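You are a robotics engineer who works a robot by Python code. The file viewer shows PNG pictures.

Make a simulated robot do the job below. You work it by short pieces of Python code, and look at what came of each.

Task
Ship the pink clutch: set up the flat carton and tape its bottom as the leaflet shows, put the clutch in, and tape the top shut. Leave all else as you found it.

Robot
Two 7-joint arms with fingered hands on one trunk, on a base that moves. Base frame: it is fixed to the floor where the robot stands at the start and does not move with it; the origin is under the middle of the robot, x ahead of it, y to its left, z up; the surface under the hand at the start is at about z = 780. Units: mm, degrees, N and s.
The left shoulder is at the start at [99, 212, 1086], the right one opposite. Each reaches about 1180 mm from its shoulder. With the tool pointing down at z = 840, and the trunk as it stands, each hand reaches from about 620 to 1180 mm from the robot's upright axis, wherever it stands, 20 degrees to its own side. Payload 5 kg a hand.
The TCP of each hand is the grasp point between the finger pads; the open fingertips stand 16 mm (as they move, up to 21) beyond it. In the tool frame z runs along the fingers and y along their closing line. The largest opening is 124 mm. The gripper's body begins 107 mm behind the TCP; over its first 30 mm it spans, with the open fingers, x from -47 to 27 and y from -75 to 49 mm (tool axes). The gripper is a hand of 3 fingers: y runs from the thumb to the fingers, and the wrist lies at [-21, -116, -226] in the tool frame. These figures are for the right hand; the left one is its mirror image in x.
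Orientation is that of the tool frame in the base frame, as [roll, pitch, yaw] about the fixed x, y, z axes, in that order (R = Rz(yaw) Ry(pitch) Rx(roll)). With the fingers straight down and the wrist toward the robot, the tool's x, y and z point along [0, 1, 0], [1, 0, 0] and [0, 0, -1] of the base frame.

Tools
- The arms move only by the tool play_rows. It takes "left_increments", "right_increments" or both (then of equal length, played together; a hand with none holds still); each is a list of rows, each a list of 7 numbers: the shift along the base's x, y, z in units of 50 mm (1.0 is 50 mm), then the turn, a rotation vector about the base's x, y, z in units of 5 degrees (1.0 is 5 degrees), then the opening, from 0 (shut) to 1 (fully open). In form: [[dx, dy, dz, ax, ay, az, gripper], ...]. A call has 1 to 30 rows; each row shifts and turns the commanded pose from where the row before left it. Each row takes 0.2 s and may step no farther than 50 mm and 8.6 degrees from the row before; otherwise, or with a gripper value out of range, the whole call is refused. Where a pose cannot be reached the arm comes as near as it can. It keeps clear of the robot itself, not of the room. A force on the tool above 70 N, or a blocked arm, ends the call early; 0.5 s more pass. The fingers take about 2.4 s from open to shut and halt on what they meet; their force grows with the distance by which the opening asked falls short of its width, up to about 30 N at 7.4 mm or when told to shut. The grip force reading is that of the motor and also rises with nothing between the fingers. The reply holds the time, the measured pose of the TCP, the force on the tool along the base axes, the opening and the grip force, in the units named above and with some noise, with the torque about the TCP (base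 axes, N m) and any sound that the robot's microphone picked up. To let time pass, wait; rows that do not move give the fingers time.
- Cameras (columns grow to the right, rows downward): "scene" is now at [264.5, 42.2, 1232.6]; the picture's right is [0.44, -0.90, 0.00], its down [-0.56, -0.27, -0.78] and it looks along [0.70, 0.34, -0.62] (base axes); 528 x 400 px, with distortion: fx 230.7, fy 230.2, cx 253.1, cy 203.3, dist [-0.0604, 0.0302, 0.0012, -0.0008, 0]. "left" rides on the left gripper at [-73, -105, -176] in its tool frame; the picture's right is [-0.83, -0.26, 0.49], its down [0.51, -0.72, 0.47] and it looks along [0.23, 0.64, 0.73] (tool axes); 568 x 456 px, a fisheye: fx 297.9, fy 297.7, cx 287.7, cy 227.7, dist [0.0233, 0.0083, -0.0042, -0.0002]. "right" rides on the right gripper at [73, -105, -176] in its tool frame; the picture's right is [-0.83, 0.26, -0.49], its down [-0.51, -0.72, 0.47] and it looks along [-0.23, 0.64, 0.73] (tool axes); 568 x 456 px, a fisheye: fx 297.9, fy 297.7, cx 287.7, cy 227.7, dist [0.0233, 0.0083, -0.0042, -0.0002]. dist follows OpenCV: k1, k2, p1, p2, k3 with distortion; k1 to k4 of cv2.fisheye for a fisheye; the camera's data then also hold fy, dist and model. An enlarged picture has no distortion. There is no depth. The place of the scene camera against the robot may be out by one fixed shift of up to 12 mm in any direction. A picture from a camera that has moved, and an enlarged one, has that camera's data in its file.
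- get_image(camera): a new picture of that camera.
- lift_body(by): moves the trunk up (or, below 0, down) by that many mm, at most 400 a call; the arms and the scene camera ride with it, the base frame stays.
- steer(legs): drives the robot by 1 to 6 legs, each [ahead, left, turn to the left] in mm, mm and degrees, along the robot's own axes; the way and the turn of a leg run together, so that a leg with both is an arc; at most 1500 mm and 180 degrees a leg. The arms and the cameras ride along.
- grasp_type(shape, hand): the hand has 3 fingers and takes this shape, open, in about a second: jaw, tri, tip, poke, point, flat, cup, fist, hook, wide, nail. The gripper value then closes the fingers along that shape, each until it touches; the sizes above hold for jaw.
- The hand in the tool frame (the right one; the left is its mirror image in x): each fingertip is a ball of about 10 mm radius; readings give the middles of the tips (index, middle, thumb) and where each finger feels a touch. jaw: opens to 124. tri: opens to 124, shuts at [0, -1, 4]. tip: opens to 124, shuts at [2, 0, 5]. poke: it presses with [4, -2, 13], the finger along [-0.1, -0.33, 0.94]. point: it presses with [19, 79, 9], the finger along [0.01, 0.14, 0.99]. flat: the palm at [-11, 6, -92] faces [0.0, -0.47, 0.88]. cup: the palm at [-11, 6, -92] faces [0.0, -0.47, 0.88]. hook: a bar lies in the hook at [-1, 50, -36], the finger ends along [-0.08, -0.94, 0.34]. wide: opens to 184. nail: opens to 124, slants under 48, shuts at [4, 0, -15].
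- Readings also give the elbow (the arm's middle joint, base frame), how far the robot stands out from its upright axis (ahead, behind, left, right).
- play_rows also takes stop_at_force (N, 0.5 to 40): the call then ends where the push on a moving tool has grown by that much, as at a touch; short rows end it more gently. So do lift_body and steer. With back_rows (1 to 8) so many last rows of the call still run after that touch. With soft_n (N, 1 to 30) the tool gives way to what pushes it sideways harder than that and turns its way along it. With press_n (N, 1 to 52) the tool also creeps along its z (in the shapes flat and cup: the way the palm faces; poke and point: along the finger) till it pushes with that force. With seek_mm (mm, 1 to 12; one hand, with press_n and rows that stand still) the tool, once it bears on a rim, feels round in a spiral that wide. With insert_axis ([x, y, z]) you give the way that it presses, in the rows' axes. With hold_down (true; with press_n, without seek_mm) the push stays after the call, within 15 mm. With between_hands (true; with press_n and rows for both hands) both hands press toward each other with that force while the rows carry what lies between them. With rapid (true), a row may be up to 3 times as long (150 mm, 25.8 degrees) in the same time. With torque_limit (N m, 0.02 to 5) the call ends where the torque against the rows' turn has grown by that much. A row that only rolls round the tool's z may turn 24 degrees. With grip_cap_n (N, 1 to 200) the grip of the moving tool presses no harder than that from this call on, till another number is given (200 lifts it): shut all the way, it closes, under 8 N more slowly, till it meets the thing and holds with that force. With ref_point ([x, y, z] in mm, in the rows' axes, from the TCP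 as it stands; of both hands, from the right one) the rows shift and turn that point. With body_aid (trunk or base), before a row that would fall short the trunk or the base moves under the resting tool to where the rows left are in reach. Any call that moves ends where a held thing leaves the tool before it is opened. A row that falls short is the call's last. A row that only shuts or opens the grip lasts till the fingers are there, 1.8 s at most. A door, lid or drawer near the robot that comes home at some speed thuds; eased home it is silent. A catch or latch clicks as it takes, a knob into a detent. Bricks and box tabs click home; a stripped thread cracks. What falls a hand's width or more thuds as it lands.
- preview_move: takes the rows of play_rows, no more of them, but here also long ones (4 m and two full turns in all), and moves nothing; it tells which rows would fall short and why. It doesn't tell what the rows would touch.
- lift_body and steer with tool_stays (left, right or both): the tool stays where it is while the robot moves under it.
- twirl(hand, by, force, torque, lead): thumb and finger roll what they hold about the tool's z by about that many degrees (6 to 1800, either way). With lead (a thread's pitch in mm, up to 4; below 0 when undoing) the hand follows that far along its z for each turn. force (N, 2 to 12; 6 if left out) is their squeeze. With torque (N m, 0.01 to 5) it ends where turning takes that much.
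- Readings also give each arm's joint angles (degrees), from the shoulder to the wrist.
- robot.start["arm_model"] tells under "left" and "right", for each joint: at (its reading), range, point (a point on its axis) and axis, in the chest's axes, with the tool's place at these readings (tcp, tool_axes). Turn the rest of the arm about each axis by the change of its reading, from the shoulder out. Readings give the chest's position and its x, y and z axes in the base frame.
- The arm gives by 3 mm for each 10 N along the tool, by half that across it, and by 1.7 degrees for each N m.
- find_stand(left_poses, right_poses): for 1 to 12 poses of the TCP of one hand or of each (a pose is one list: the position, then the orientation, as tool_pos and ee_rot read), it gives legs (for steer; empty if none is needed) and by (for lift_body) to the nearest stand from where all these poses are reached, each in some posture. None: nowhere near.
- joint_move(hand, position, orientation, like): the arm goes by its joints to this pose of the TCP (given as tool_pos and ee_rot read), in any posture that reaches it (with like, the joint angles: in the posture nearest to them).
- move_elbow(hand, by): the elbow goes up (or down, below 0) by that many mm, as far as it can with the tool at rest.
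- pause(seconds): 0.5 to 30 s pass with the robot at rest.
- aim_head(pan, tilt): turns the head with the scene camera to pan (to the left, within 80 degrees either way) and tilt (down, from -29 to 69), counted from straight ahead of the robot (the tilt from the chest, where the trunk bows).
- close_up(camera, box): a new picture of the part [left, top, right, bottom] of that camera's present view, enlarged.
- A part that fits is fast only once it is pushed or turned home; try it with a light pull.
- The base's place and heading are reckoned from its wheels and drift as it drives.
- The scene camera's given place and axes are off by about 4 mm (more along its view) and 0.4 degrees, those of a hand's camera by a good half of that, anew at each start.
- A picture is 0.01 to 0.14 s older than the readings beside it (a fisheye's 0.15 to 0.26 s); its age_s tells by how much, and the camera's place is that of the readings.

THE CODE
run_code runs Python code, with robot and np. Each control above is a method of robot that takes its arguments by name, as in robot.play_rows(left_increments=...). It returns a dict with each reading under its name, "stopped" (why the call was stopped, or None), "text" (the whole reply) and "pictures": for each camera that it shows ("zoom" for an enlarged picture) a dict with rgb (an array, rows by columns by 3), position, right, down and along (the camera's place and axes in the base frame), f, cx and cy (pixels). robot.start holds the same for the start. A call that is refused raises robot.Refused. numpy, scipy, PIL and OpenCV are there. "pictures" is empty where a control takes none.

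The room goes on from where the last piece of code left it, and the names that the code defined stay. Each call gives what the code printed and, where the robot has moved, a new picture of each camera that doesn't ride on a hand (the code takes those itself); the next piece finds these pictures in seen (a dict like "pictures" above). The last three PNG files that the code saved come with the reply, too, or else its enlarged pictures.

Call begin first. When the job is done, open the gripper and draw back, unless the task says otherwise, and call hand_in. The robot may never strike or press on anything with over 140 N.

Request:
begin()

```text
The code runs in /workdir/runs/start0.
clock: 0.0
left_tool_pos: [509.9, 469.1, 985.6]
left_ee_rot: [180.0, 0.0, 90.0]
left_force: [-0.3, 0.2, -0.3]
left_torque: [0.0, 0.0, -0.01]
left_finger_gap: 124.0
left_grip_force: 0.2
left_shape: jaw
left_fingertips: [[-9.1, 70.9, 4.1], [16.0, 71.5, 4.8], [0.0, -72.7, 2.1]]
left_joint angles: [32.0, 66.3, 40.6, 134.2, 75.2, -100.1, 27.3]
left_elbow: [111.8, 659.2, 914.1]
right_tool_pos: [848.9, -55.0, 985.6]
right_ee_rot: [180.0, 0.0, 90.0]
right_force: [-1.0, -1.1, -0.8]
right_torque: [-0.01, 0.01, -0.01]
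right_finger_gap: 123.6
right_grip_force: 0.0
right_shape: jaw
right_fingertips: [[9.0, 71.1, 4.1], [-15.9, 72.4, 4.8], [0.1, -71.5, 2.6]]
right_joint angles: [118.6, 30.8, -64.2, 97.5, -126.9, 93.7, -123.4]
right_elbow: [523.6, -430.7, 1044.8]
trunk travel left (down, up): [-275.0, 288.0]
robot x, y, heading: [0.4, 3.9, -0.1]
stands out: [945.0, 297.0, 750.0, 521.0]
chest position: [83.3, 0.0, 1097.8]
chest axes: [[0.8074, 0.0, -0.59], [0.0, 1.0, 0.0], [0.59, 0.0, 0.8074]]
head pan, tilt: [26.0, 38.5]
at 0 s; pictures: scene
```

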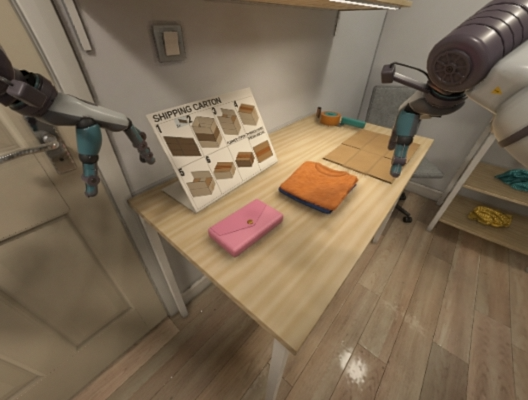

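```python
print(robot.start.keys())
print(robot.start['arm_model'])
r=robot.close_up(camera='scene',box=[140,80,290,220])
print(r['text'])
r2=robot.close_up(camera='scene',box=[300,90,440,200])
```

```text
dict_keys(['stopped', 'text', 'clock', 'left_tool_pos', 'left_ee_rot', 'left_force', 'left_torque', 'left_finger_gap', 'left_grip_force', 'left_shape', 'left_fingertips', 'left_joint angles', 'left_elbow', 'right_tool_pos', 'right_ee_rot', 'right_force', 'right_torque', 'right_finger_gap', 'right_grip_force', 'right_shape', 'right_fingertips', 'right_joint angles', 'right_elbow', 'trunk travel left (down, up)', 'robot x, y, heading', 'stands out', 'chest position', 'chest axes', 'head pan, tilt', 'pictures', 'arm_model'])
{'left': {'at': [32.01, 66.31, 40.65, 134.2, 75.2, -100.07, 27.25], 'range': [[-66.0, 170.0], [-23.0, 147.0], [-147.0, 147.0], [2.0, 144.0], [-164.0, 164.0], [-115.0, 115.0], [-172.0, 172.0]], 'point': [[20.0, 127.9, 0.0], [20.0, 211.7, 0.0], [50.6, 343.2, -48.9], [133.6, 659.2, -130.4], [159.5, 625.6, 9.1], [185.3, 490.3, 275.9], [238.0, 490.3, 260.0]], 'axis': [[0.0, -1.0, 0.0], [0.848, 0.0, 0.5301], [-0.213, -0.9157, 0.3407], [0.9206, -0.3048, -0.2439], [-0.0861, 0.4508, -0.8885], [-0.1331, -0.889, -0.4382], [-0.9571, 0.0004, 0.2899]], 'slides': [False, False, False, False, False, False, False], 'tcp': [411.9, 468.8, 162.1], 'tool_axes': [[0.0004, 1.0, -0.0001], [0.8075, -0.0002, 0.5899], [0.5899, -0.0003, -0.8075]]}, 'right': {'at': [118.58, 30.84, -64.18, 97.51, -126.94, 93.72, -123.38], 'range': [[-66.0, 170.0], [-23.0, 147.0], [-147.0, 147.0], [2.0, 144.0], [-164.0, 164.0], [-115.0, 115.0], [-172.0, 172.0]], 'point': [[20.0, -128.0, 0.0], [20.0, -211.7, 0.0], [128.2, -285.3, 58.9], [387.8, -429.2, 218.1], [429.2, -326.1, 312.5], [458.2, -75.8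, 476.0], [510.9, -75.8, 460.1]], 'axis': [[0.0, -1.0, 0.0], [0.4783, 0.0, -0.8782], [0.754, -0.5126, 0.4107], [-0.6266, -0.374, 0.6837], [0.0966, 0.8333, 0.5443], [-0.2415, 0.5502, -0.7994], [0.9573, 0.0, -0.2892]], 'slides': [False, False, False, False, False, False, False], 'tcp': [684.8, -54.5, 362.3], 'tool_axes': [[0.0, 1.0, -0.0001], [0.8071, 0.0, 0.5905], [0.5905, -0.0001, -0.8071]]}}
2.78 times; it has an f, cx and cy of its own
at 0 s; pictures: 002_zoom.png, 003_zoom.png
```

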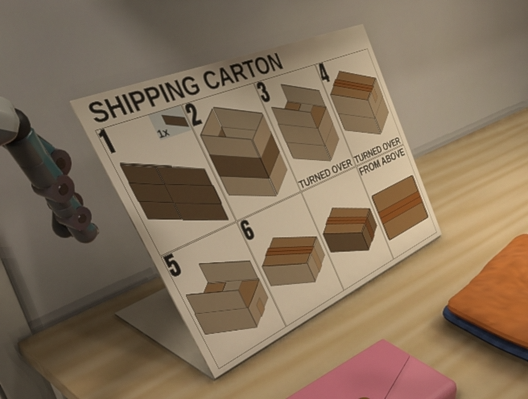

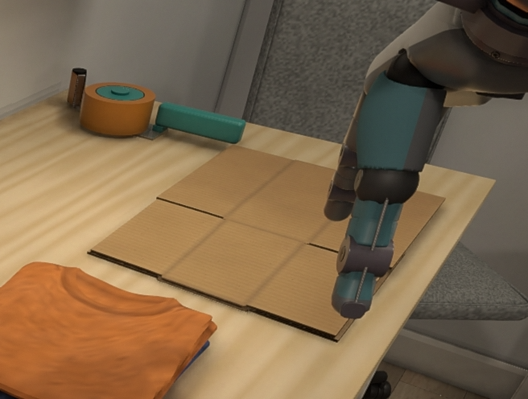

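```python
from PIL import Image
import cv2, os
def save(p,name,scale=1):
    im=Image.fromarray(np.asarray(p['rgb']).astype(np.uint8))
    if scale!=1: im=im.resize((int(im.width*scale),int(im.height*scale)),Image.LANCZOS)
    im.save(name)
a=robot.close_up(camera='scene',box=[150,100,230,165])['pictures']['zoom']
b=robot.close_up(camera='scene',box=[205,90,285,155])['pictures']['zoom']
c=robot.close_up(camera='scene',box=[165,145,245,210])['pictures']['zoom']
d=robot.close_up(camera='scene',box=[210,125,290,190])['pictures']['zoom']
print(a['rgb'].shape, {k:v for k,v in a.items() if k!='rgb'})
im=np.vstack([np.hstack([a['rgb'],b['rgb']]),np.hstack([c['rgb'],d['rgb']])])
Image.fromarray(im).save('leaf.png')
L=robot.get_image(camera='left')['pictures']['left'];R_=robot.get_image(camera='right')['pictures']['right']
save(L,'L.png');save(R_,'R.png')
print({k:v for k,v in L.items() if k!='rgb'})
```

```text
(399, 528, 3) {'position': array([ 264.5,   42.2, 1232.6]), 'right': array([ 0.4384, -0.8988,  0.    ]), 'down': array([-0.559 , -0.2726, -0.7831]), 'along': array([ 0.7038,  0.3433, -0.6219]), 'f': 1367.6, 'cx': 644.4, 'cy': 627.1, 'age_s': 0.019}
{'position': array([ 405.9,  395.4, 1161.2]), 'right': array([-0.2616, -0.8295, -0.4933]), 'down': array([-0.7213,  0.5077, -0.4711]), 'along': array([ 0.6413,  0.2326, -0.7312]), 'f': 297.9, 'cx': 287.7, 'cy': 227.7, 'fy': 297.7, 'dist': array([ 0.0233,  0.0083, -0.0042, -0.0002]), 'model': 'fisheye', 'age_s': 0.2}
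at 0 s; pictures: leaf.png, L.png, R.png
```

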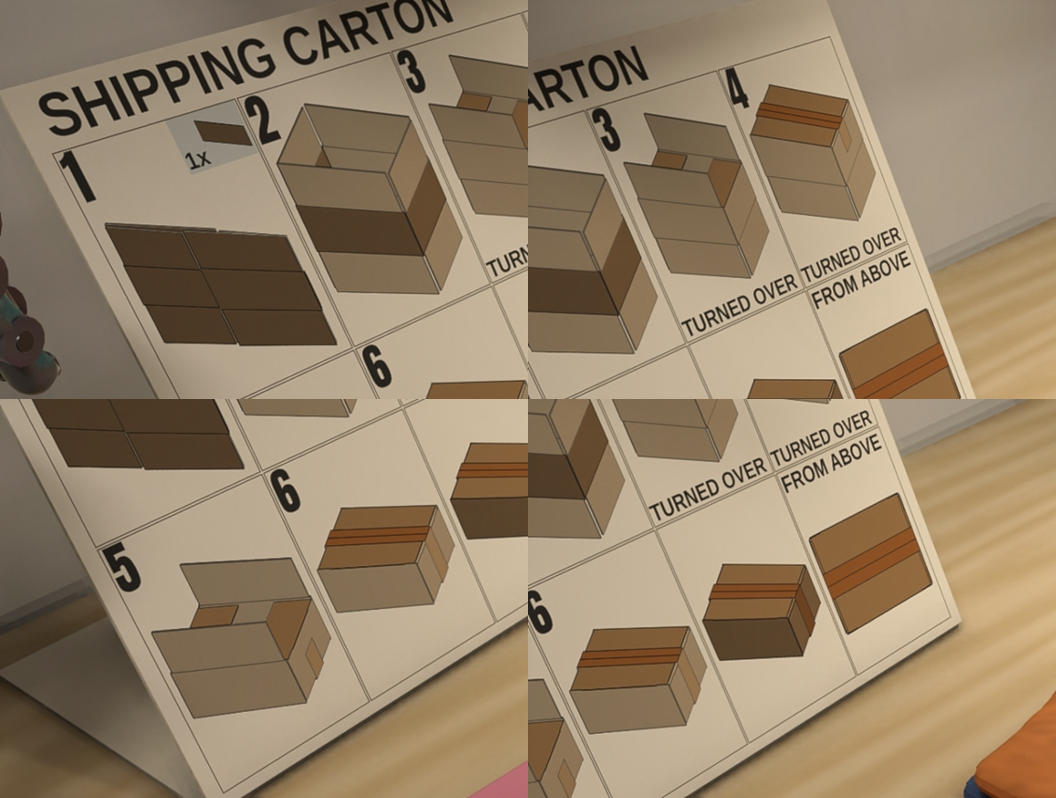

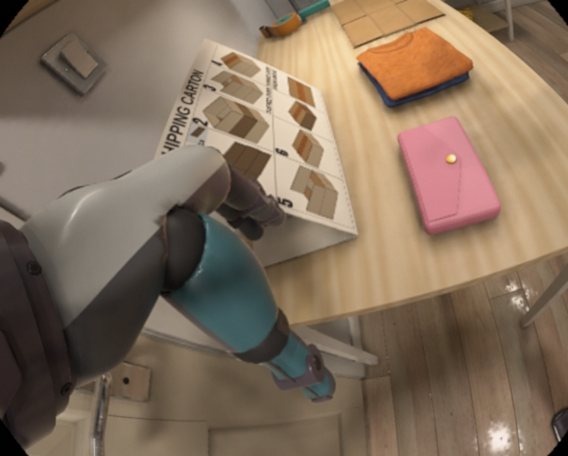

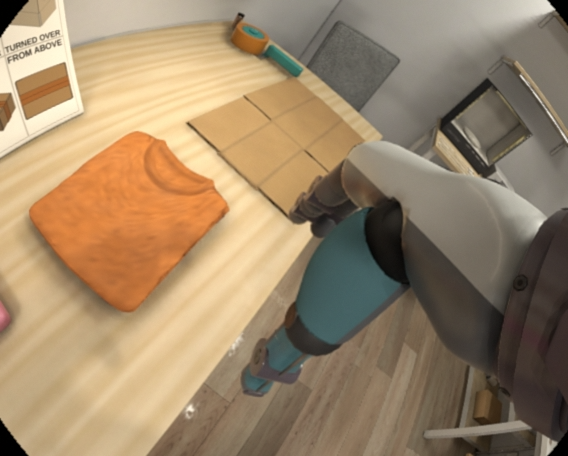

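```python
from scipy.spatial.transform import Rotation as Rot
from PIL import ImageDraw
np.set_printoptions(precision=1,suppress=True,linewidth=160)
def camR(p): return np.stack([p['right'],p['down'],p['along']],1).astype(float)
def Kof(p): return np.array([[p['f'],0,p['cx']],[0,p.get('fy',p['f']),p['cy']],[0,0,1.]])
def proj(p,P):
    P=np.asarray(P,float); sh=P.shape[:-1]
    C=(P.reshape(-1,3)-p['position'])@camR(p)
    f=p['f'];fy=p.get('fy',f)
    if p.get('model')=='fisheye':
        r=np.hypot(C[:,0],C[:,1]);th=np.arctan2(r,C[:,2]);k=p['dist']
        thd=th*(1+k[0]*th**2+k[1]*th**4+k[2]*th**6+k[3]*th**8)
        s=thd/np.maximum(r,1e-9);x=C[:,0]*s;y=C[:,1]*s
        bad=th>1.5
    else:
        z=np.maximum(C[:,2],1e-6);x=C[:,0]/z;y=C[:,1]/z;bad=C[:,2]<=1
        if p.get('dist') is not None:
            k1,k2,p1,p2,k3=p['dist'];r2=x*x+y*y
            bad=bad|(r2>3.5)
            rad=1+k1*r2+k2*r2**2+k3*r2**3
            x,y=x*rad+2*p1*x*y+p2*(r2+2*x*x),y*rad+p1*(r2+2*y*y)+2*p2*x*y
    uv=np.stack([x*f+p['cx'],y*fy+p['cy']],1);uv[bad]=-1e4
    return uv.reshape(sh+(2,))
def ray(p,u,v):
    pt=np.array([[[u,v]]],float)
    if p.get('model')=='fisheye':
        x=(u-p['cx'])/p['f'];y=(v-p['cy'])/p['fy'];thd=np.hypot(x,y);k=p['dist'];th=thd
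        for _ in range(20): th=thd/(1+k[0]*th**2+k[1]*th**4+k[2]*th**6+k[3]*th**8)
        d=np.array([x/max(thd,1e-9)*np.sin(th),y/max(thd,1e-9)*np.sin(th),np.cos(th)])
    elif p.get('dist') is not None:
        q=cv2.undistortPointsIter(pt,Kof(p),np.array(p['dist'],float),None,None,(3,50,1e-9))[0,0];d=np.array([q[0],q[1],1])
    else: d=np.array([(u-p['cx'])/p['f'],(v-p['cy'])/p.get('fy',p['f']),1])
    d=camR(p)@d;return d/np.linalg.norm(d)
def hit(p,u,v,z):
    d=ray(p,u,v);return p['position']+d*(z-p['position'][2])/d[2]
def hitpl(p,u,v,P0,n):
    d=ray(p,u,v);n=np.asarray(n,float);return p['position']+d*((np.asarray(P0)-p['position'])@n)/(d@n)
def tri(*obs):
    A=np.zeros((3,3));b=np.zeros(3)
    for p,u,v in obs:
        d=ray(p,u,v);M=np.eye(3)-np.outer(d,d);A+=M;b+=M@p['position']
    X=np.linalg.solve(A,b)
    e=[np.linalg.norm(np.cross(X-p['position'],ray(p,u,v))) for p,u,v in obs]
    return X,np.array(e)
def ortho(p,x0,x1,y0,y1,z,s=1.0,grid=50,name=None):
    xs=np.arange(x0,x1,1/s);ys=np.arange(y1,y0,-1/s)
    X,Y=np.meshgrid(xs,ys);uv=proj(p,np.stack([X,Y,np.full_like(X,z)],-1)).astype(np.float32)
    im=cv2.remap(np.ascontiguousarray(p['rgb']),uv[...,0],uv[...,1],cv2.INTER_CUBIC)
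    I=Image.fromarray(im);D=ImageDraw.Draw(I,'RGBA')
    if grid:
        for x in range(int(np.ceil(x0/grid)*grid),int(x1),grid):
            D.line([((x-x0)*s,0),((x-x0)*s,I.height)],fill=(0,0,255,60));D.text(((x-x0)*s+2,2),str(x),fill=(0,0,255,255))
        for y in range(int(np.ceil(y0/grid)*grid),int(y1),grid):
            D.line([(0,(y1-y)*s),(I.width,(y1-y)*s)],fill=(0,0,255,60));D.text((2,(y1-y)*s+2),str(y),fill=(0,0,255,255))
    if name: I.save(name)
    return I
S0=robot.get_image(camera='scene')['pictures']['scene']
print({k:v for k,v in S0.items() if k!='rgb'})
ortho(S0,300,2000,-400,900,780,0.7,100,'o1.png')
ortho(R_,300,2000,-400,900,780,0.7,100,'o2.png')
ortho(L,300,2000,-400,900,780,0.7,100,'o3.png')
```

```text
{'position': array([ 264.5,   42.2, 1232.6]), 'right': array([ 0.4, -0.9,  0. ]), 'down': array([-0.6, -0.3, -0.8]), 'along': array([ 0.7,  0.3, -0.6]), 'f': 230.7, 'cx': 253.1, 'cy': 203.3, 'fy': 230.2, 'dist': array([-0.1,  0. ,  0. , -0. ,  0. ]), 'model': 'radial', 'age_s': 0.019}
at 0 s; pictures: o1.png, o2.png, o3.png
```

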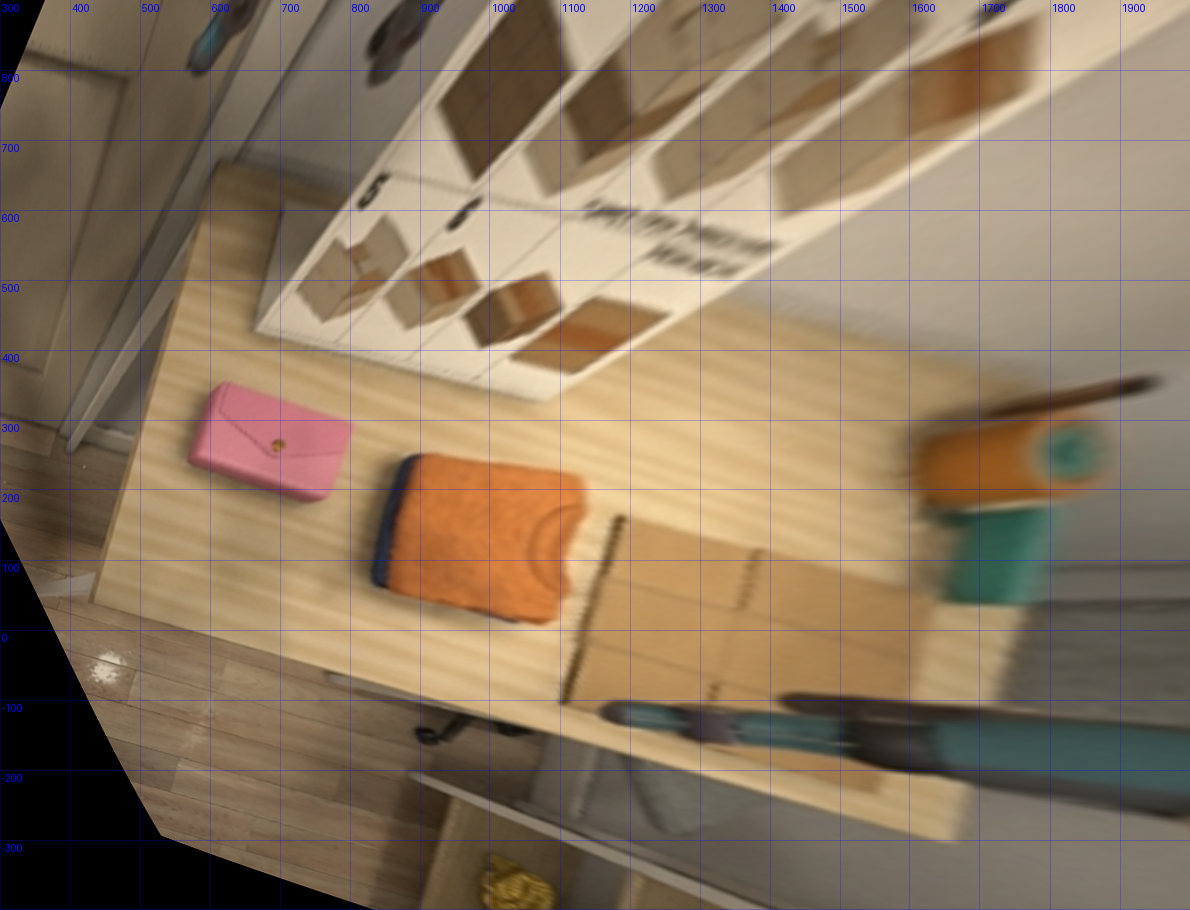

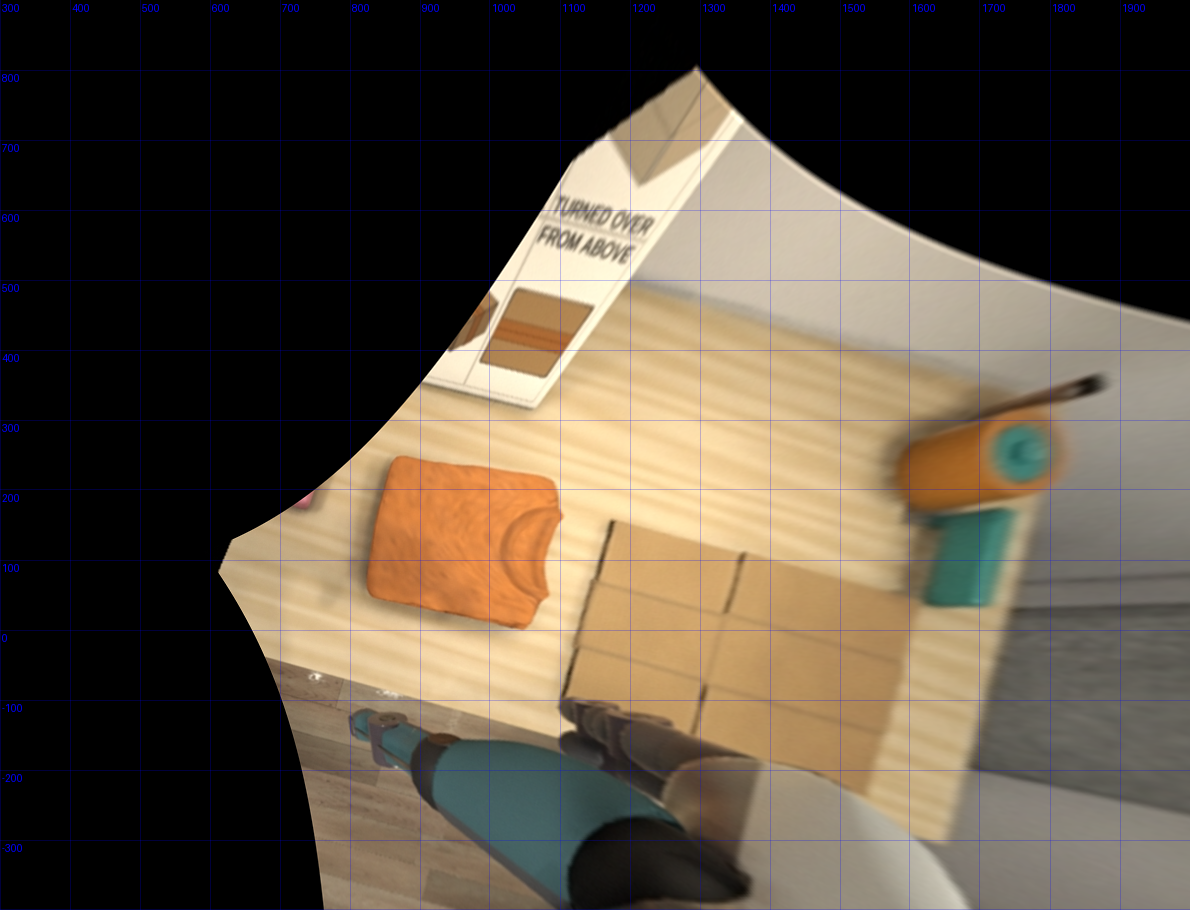

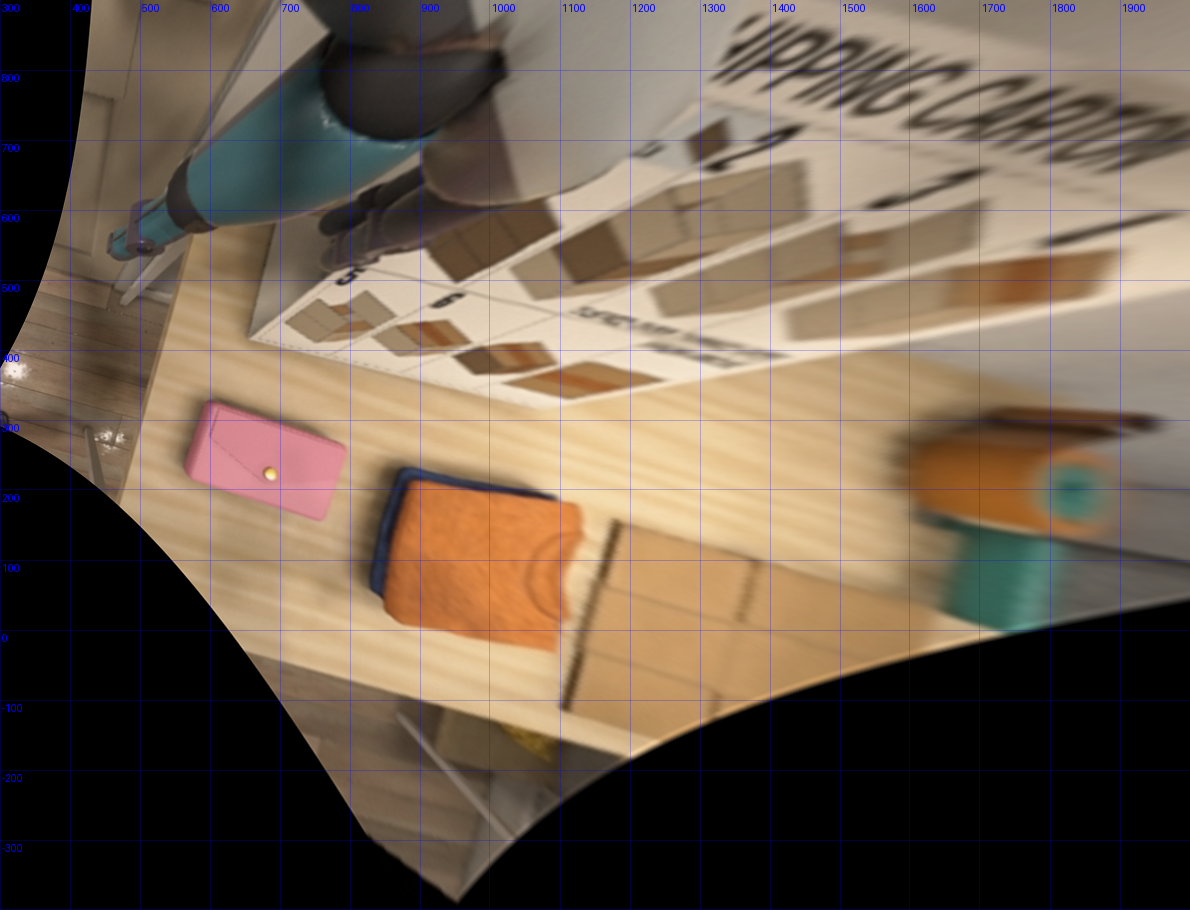

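```python
ims=[];looks=[]
for pan,tilt in [(-75,35),(-35,35),(0,10),(70,30)]:
    r=robot.aim_head(pan=pan,tilt=tilt)
    p=r['pictures'].get('scene') or robot.get_image(camera='scene')['pictures']['scene']
    looks.append(p);ims.append(p['rgb'])
Image.fromarray(np.vstack([np.hstack(ims[:2]),np.hstack(ims[2:])])).save('look.png')
ortho(looks[0],-1200,2800,-3000,600,0,0.28,200,'f0.png')
ortho(looks[1],-1200,2800,-3000,600,0,0.28,200,'f1.png')
print(r['text'])
```

```text
clock: 6.9
left_tool_pos: [509.9, 469.1, 985.6]
left_ee_rot: [180.0, 0.0, 90.0]
left_force: [0.3, 0.4, 0.1]
left_torque: [-0.01, 0.05, 0.01]
left_finger_gap: 124.0
left_grip_force: 0.1
left_shape: jaw
left_fingertips: [[-9.1, 70.9, 4.1], [16.0, 71.5, 4.8], [0.0, -72.7, 2.1]]
left_joint angles: [32.0, 66.3, 40.6, 134.2, 75.2, -100.1, 27.3]
left_elbow: [111.8, 659.2, 914.1]
right_tool_pos: [848.9, -55.0, 985.6]
right_ee_rot: [180.0, 0.0, 90.0]
right_force: [0.0, 0.5, 0.2]
right_torque: [-0.03, 0.02, 0.03]
right_finger_gap: 123.3
right_grip_force: 0.0
right_shape: jaw
right_fingertips: [[9.0, 71.1, 4.1], [-15.9, 72.4, 4.8], [0.1, -71.5, 2.6]]
right_joint angles: [118.6, 30.8, -64.2, 97.5, -126.9, 93.7, -123.4]
right_elbow: [523.6, -430.7, 1044.8]
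trunk travel left (down, up): [-275.0, 288.0]
robot x, y, heading: [0.4, 3.9, -0.1]
stands out: [945.0, 297.0, 750.0, 521.0]
chest position: [83.3, 0.0, 1097.8]
chest axes: [[0.8074, 0.0, -0.59], [0.0, 1.0, 0.0], [0.59, 0.0, 0.8074]]
head pan, tilt: [69.9, 30.0]
at 7 s; pictures: scene, look.png, f0.png, f1.png
```

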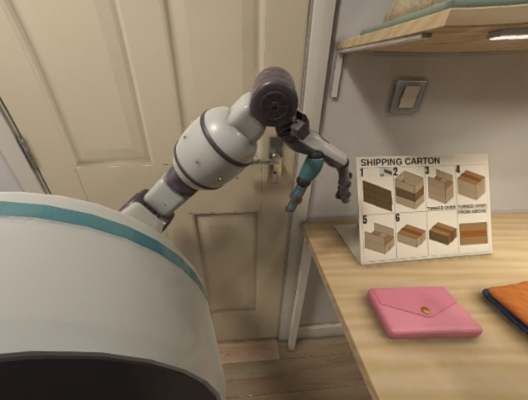

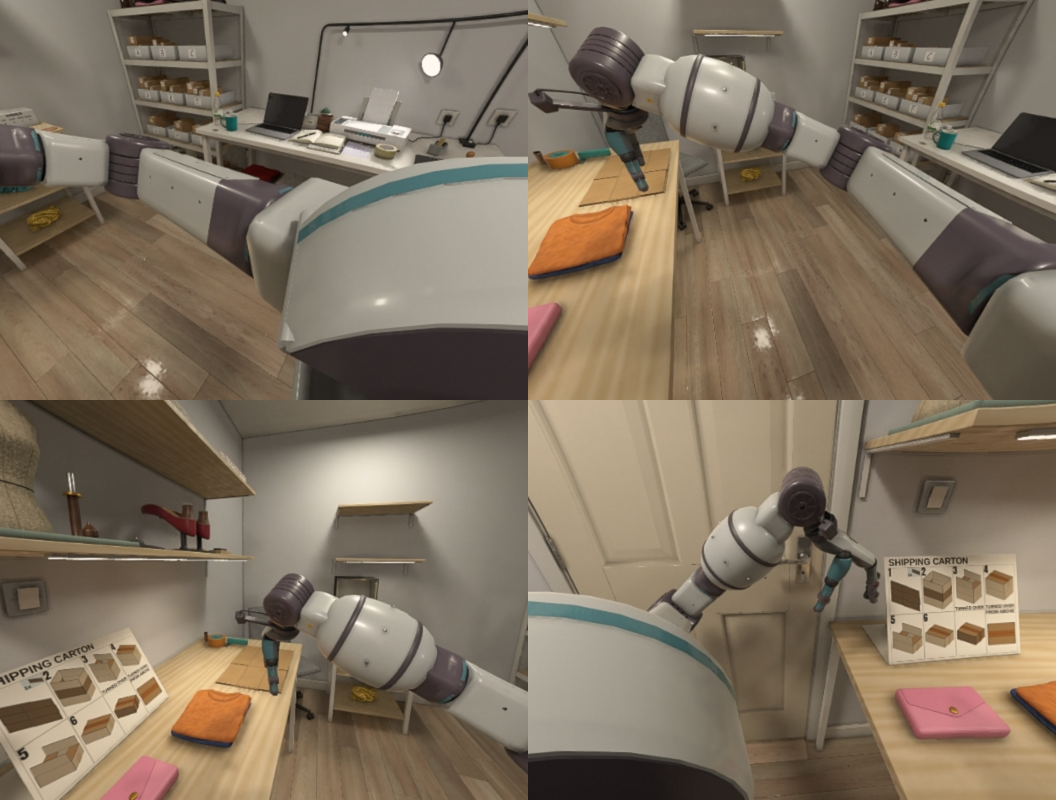

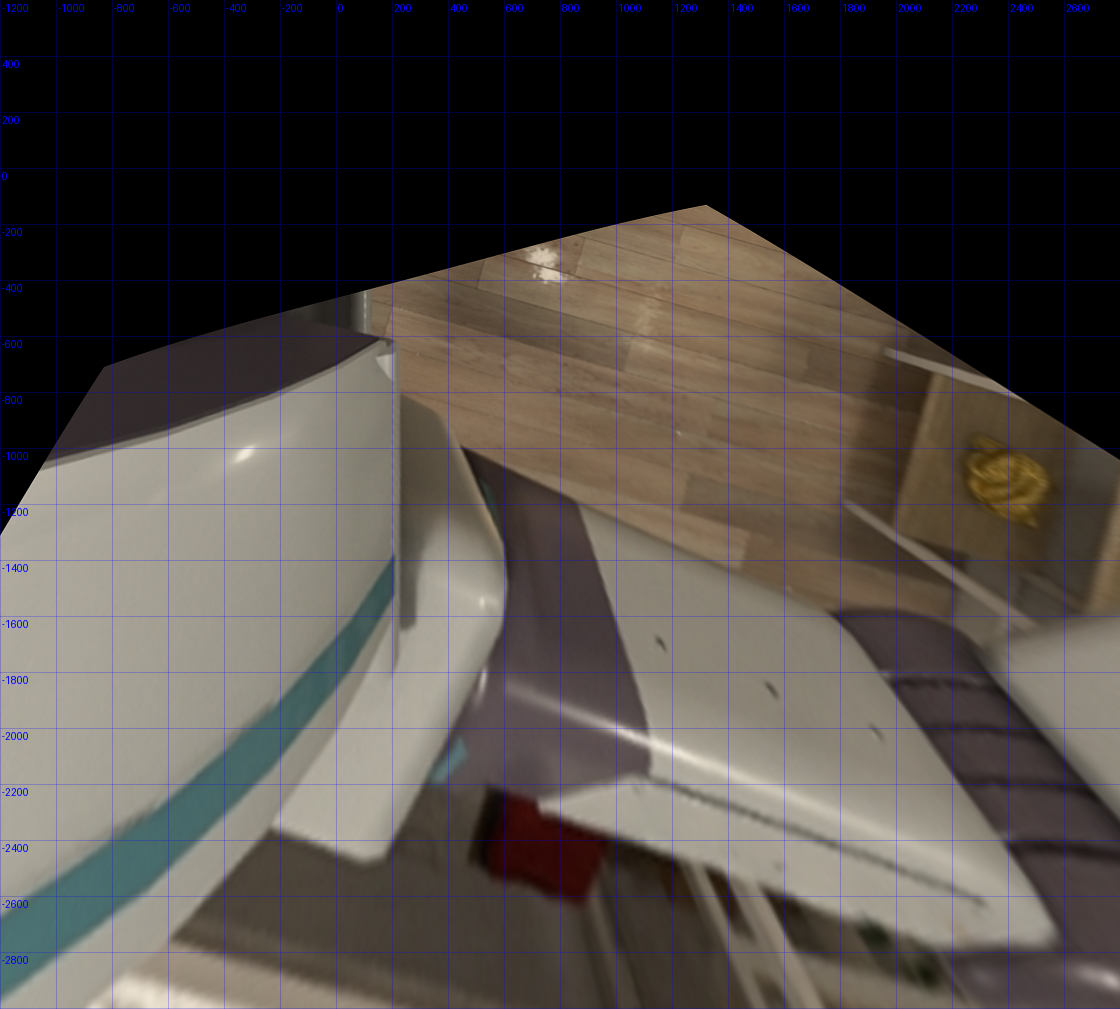

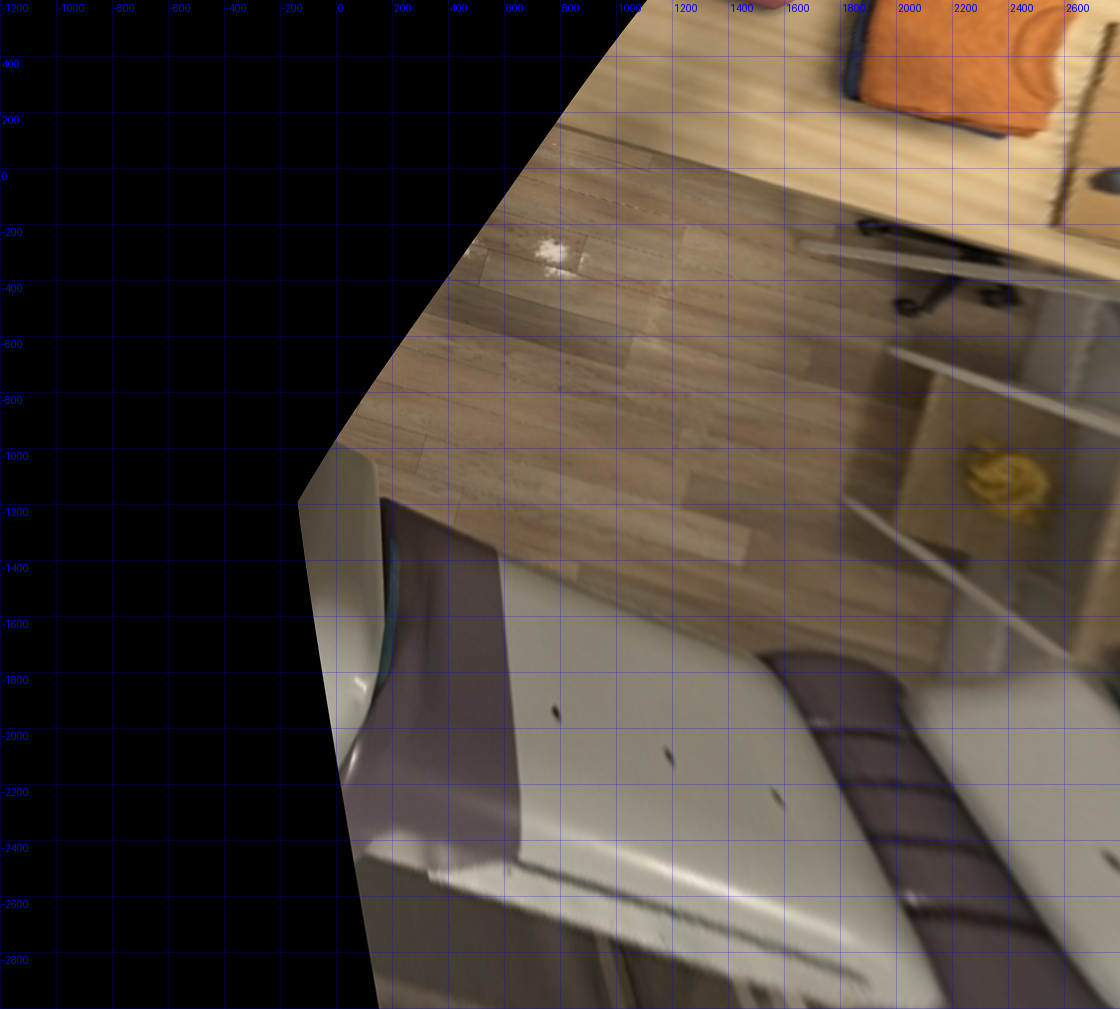

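```python
for (u,v) in [(197,128),(410,170),(300,148)]: print(hit(looks[0],u,v,750))
ims=[]
for box in [[356,150,426,208],[422,150,492,208],[356,205,426,263],[424,205,494,263]]:
    ims.append(robot.close_up(camera='scene',box=box)['pictures']['zoom']['rgb'])
Image.fromarray(np.vstack([np.hstack(ims[:2]),np.hstack(ims[2:])])).save('leaf.png')
z=robot.close_up(camera='left',box=[170,30,370,240])['pictures']['zoom'];save(z,'z.png',1.5)
```

```text
[ 1000.9 -1556.3   750. ]
[ -271.6 -1230.6   750. ]
[  267.1 -1362.1   750. ]
at 7 s; pictures: leaf.png, z.png
```

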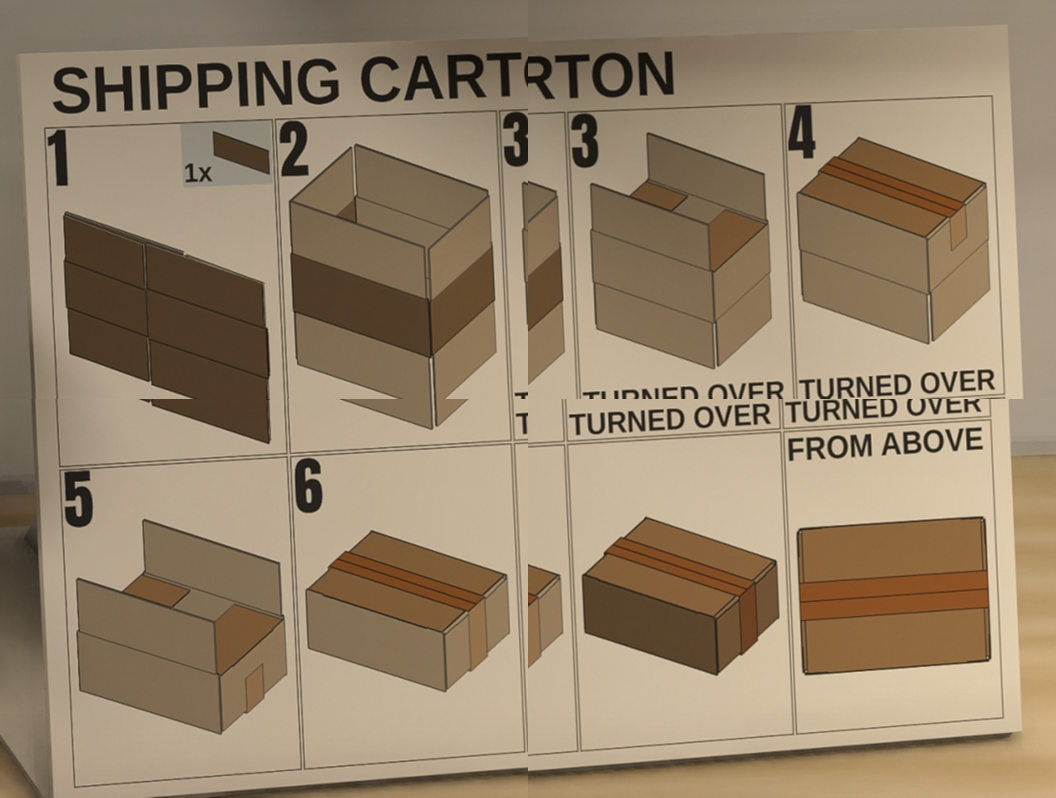

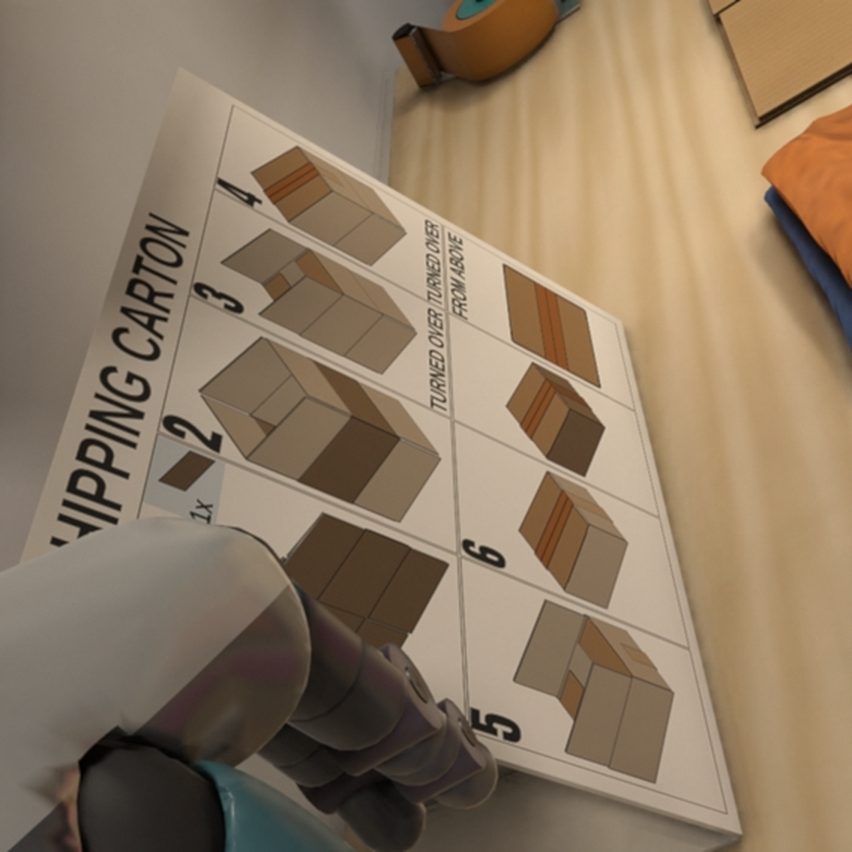

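```python
r=robot.aim_head(pan=0,tilt=40)
r=robot.steer(legs=[[0,-560,0]]);print(r['stopped'],r['robot x, y, heading'])
r=robot.steer(legs=[[530,-148,0],[0,0,74.5]]);print(r['stopped'],r['robot x, y, heading'])
print(r['text'])
```

```text
None [-1.5, -561.3, -0.8]
None [530.5, -716.5, 73.0]
clock: 20.4
left_tool_pos: [234.0, -90.7, 985.7]
left_ee_rot: [180.0, 0.0, 163.1]
left_force: [-0.5, -0.5, -0.2]
left_torque: [-0.01, 0.02, 0.0]
left_finger_gap: 124.0
left_grip_force: 0.0
left_shape: jaw
left_fingertips: [[-9.1, 70.9, 4.1], [16.0, 71.5, 4.8], [0.0, -72.7, 2.1]]
left_joint angles: [32.0, 66.3, 40.6, 134.2, 75.2, -100.1, 27.3]
left_elbow: [-65.8, -418.9, 914.7]
right_tool_pos: [832.3, 79.9, 986.8]
right_ee_rot: [-179.9, 0.0, 163.1]
right_force: [-0.3, -0.3, -0.7]
right_torque: [0.01, 0.0, 0.01]
right_finger_gap: 123.3
right_grip_force: 0.0
right_shape: jaw
right_fingertips: [[9.0, 71.1, 4.1], [-15.9, 72.4, 4.8], [0.1, -71.5, 2.6]]
right_joint angles: [118.6, 30.8, -64.2, 97.5, -127.0, 93.7, -123.4]
right_elbow: [1092.2, -336.5, 1046.7]
trunk travel left (down, up): [-275.0, 288.0]
robot x, y, heading: [530.5, -716.5, 73.0]
stands out: [945.0, 297.0, 749.0, 521.0]
chest position: [556.9, -636.5, 1097.6]
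chest axes: [[0.2342, 0.7726, -0.5901], [-0.9569, 0.2903, 0.0003], [0.1715, 0.5646, 0.8073]]
head pan, tilt: [0.1, 40.0]
at 20 s; pictures: scene
```

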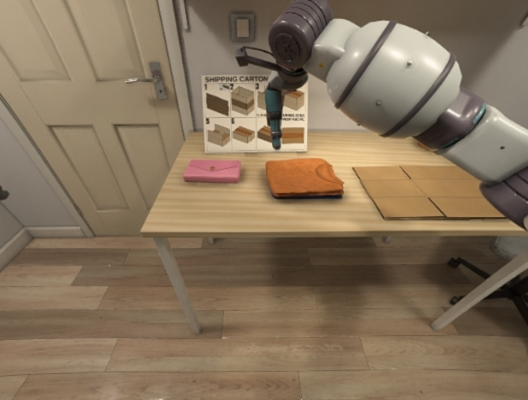

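```python
def Rof(e): return Rot.from_euler('xyz',e,degrees=True).as_matrix()
def eul(R): return Rot.from_matrix(R).as_euler('xyz',degrees=True)
def Rz(a): return Rot.from_euler('z',a,degrees=True).as_matrix()
x,y,h=r['robot x, y, heading']
p=np.array([x,y,0])+Rz(h)@np.array([510,-469,1000]);
r=robot.joint_move(hand='right',position=p.tolist(),orientation=[180,0,90+h],like=[32,66,40,134,75,-100,27])
print(r['stopped'],r['right_joint angles'],r['right_elbow'],r['stands out'])
r=robot.get_image(camera='scene')
```

```text
None [10.6, 74.1, 57.3, 134.0, 80.5, -90.7, 30.3] [1207.4, -844.2, 986.1] [607.0, 297.0, 750.0, 766.0]
at 28 s; pictures: scene
```

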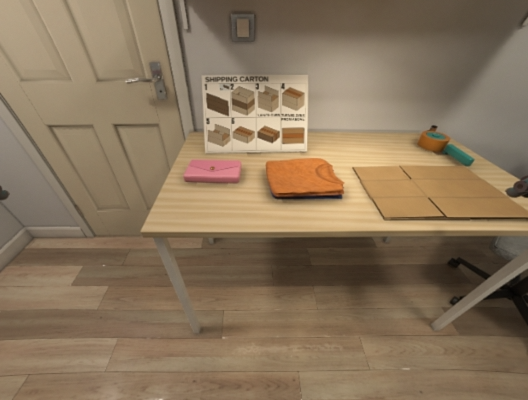

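```python
ims=[];looks2=[]
for pan,tilt in [(-70,15),(-40,15),(-10,5),(-25,35)]:
    r=robot.aim_head(pan=pan,tilt=tilt)
    p=r['pictures'].get('scene') or robot.get_image(camera='scene')['pictures']['scene']
    looks2.append(p);ims.append(p['rgb'])
Image.fromarray(np.vstack([np.hstack(ims[:2]),np.hstack(ims[2:])])).save('look.png')
ortho(looks2[3],300,2000,-400,900,780,0.7,100,'o1.png')
```

```text
at 34 s; pictures: scene, look.png, o1.png
```

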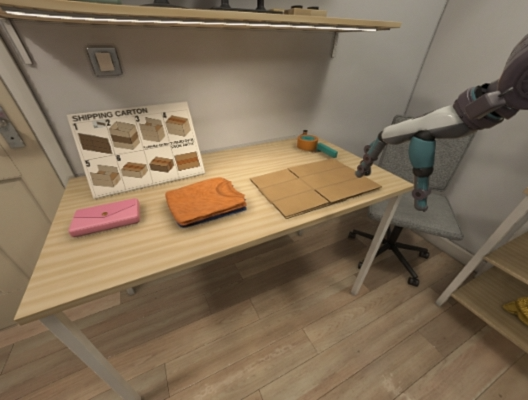

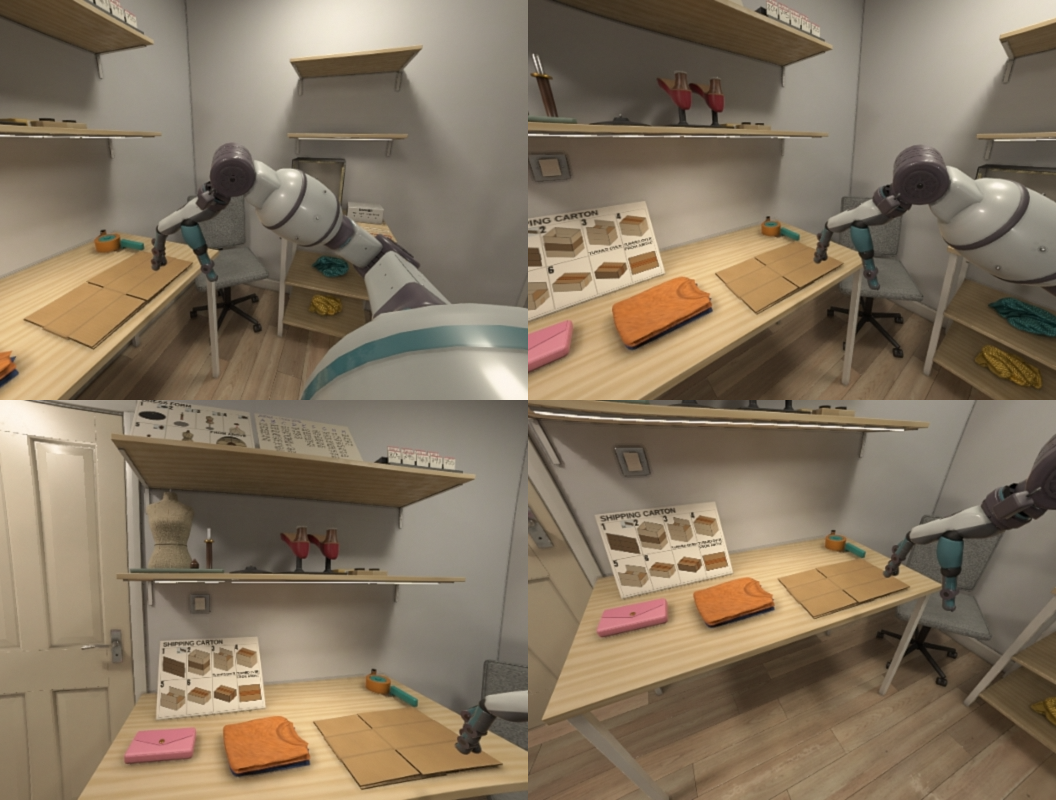

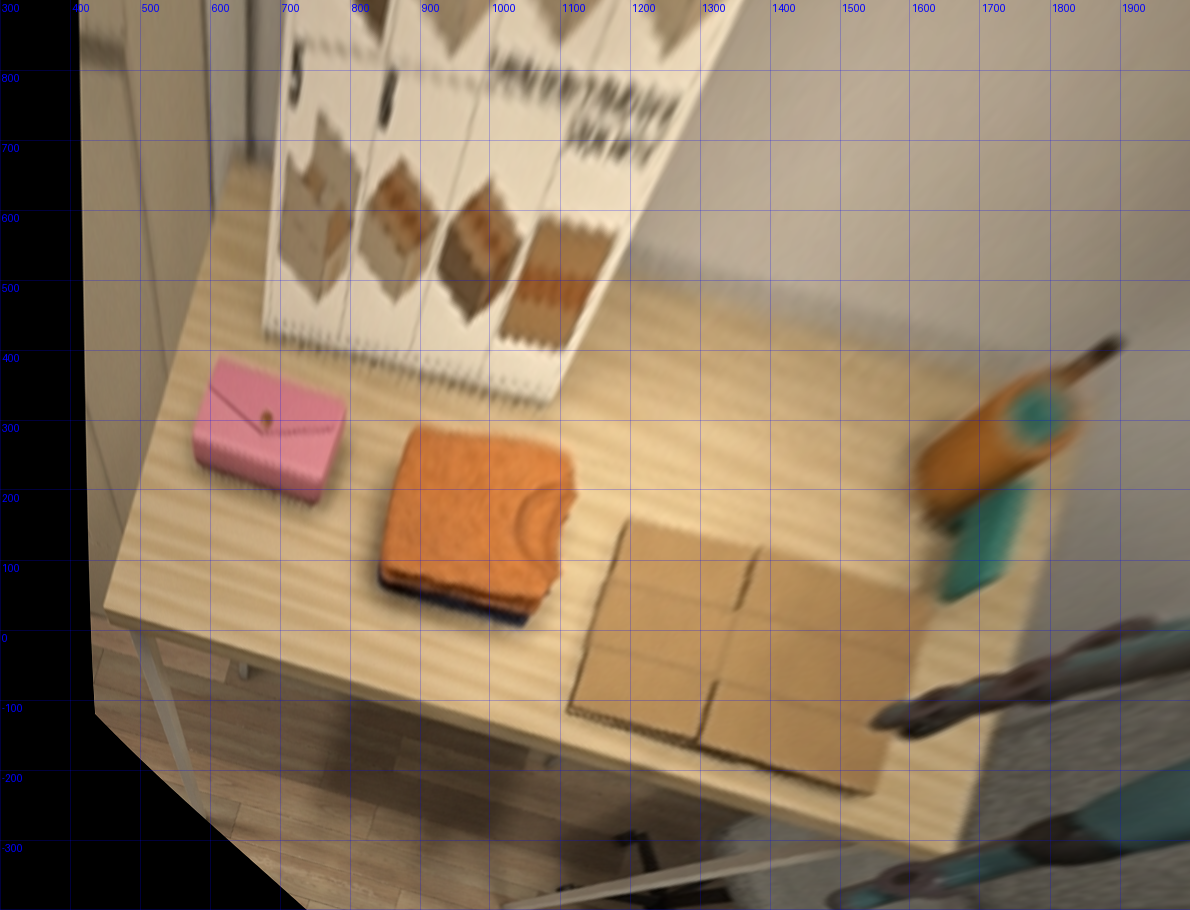

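```python
TF={'o':np.array([445.,32.,0]),'a':-15.6}
def T2B(P): return np.asarray(P,float)@Rz(TF['a']).T+TF['o']
def B2T(P): return (np.asarray(P,float)-TF['o'])@Rz(TF['a'])
def tcam(p):
    q=dict(p);q['position']=B2T(p['position'])
    for k in('right','down','along'): q[k]=Rz(TF['a']).T@np.asarray(p[k])
    return q
c=tcam(looks2[0])
f=hit(c,281,333,0);print('cart leg',f,'top',hitpl(c,283,238,f,[1,0,0]))
print('shelf corner',tri((tcam(looks2[0]),161,134),(tcam(S0),411,4)))
print('shelf corner',tri((tcam(looks2[2]),466,179),(tcam(S0),411,4)))
print('robot',B2T([530.5,-716.5,0]))
r=robot.steer(legs=[[30,-540,1.4]]);print(r['stopped'],r['robot x, y, heading'],B2T(list(r['robot x, y, heading'][:2])+[0]))
r=robot.aim_head(pan=-10,tilt=40)
```

```text
cart leg [1672.3 -255.4    0. ] top [1672.3 -242.   712.4]
shelf corner (array([1382.2,  343.3, 1317.1]), array([0.9, 0.9]))
shelf corner (array([1382.2,  343.1, 1314.5]), array([1.6, 1.6]))
robot [ 283.6 -697.9    0. ]
None [1060.3, -837.8, 74.3] [ 826.5 -672.3    0. ]
at 40 s; pictures: scene
```

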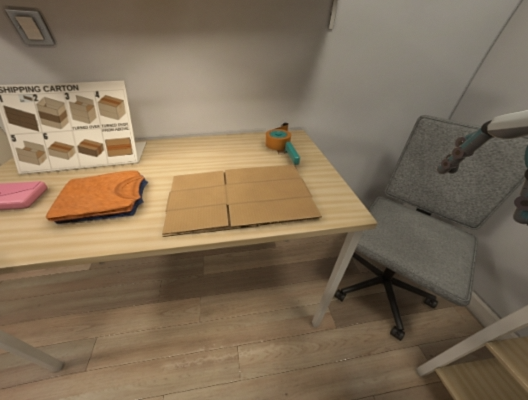

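```python
S1=tcam(seen['scene'])
ortho(S1,-50,1350,-50,700,780,0.85,50,'o1.png')
a=robot.close_up(camera='scene',box=[250,112,320,172])['pictures']['zoom'];save(a,'a.png',1.6)
b=robot.close_up(camera='scene',box=[155,150,330,250])['pictures']['zoom'];save(b,'b.png',1.8)
```

```text
at 40 s; pictures: o1.png, a.png, b.png
```

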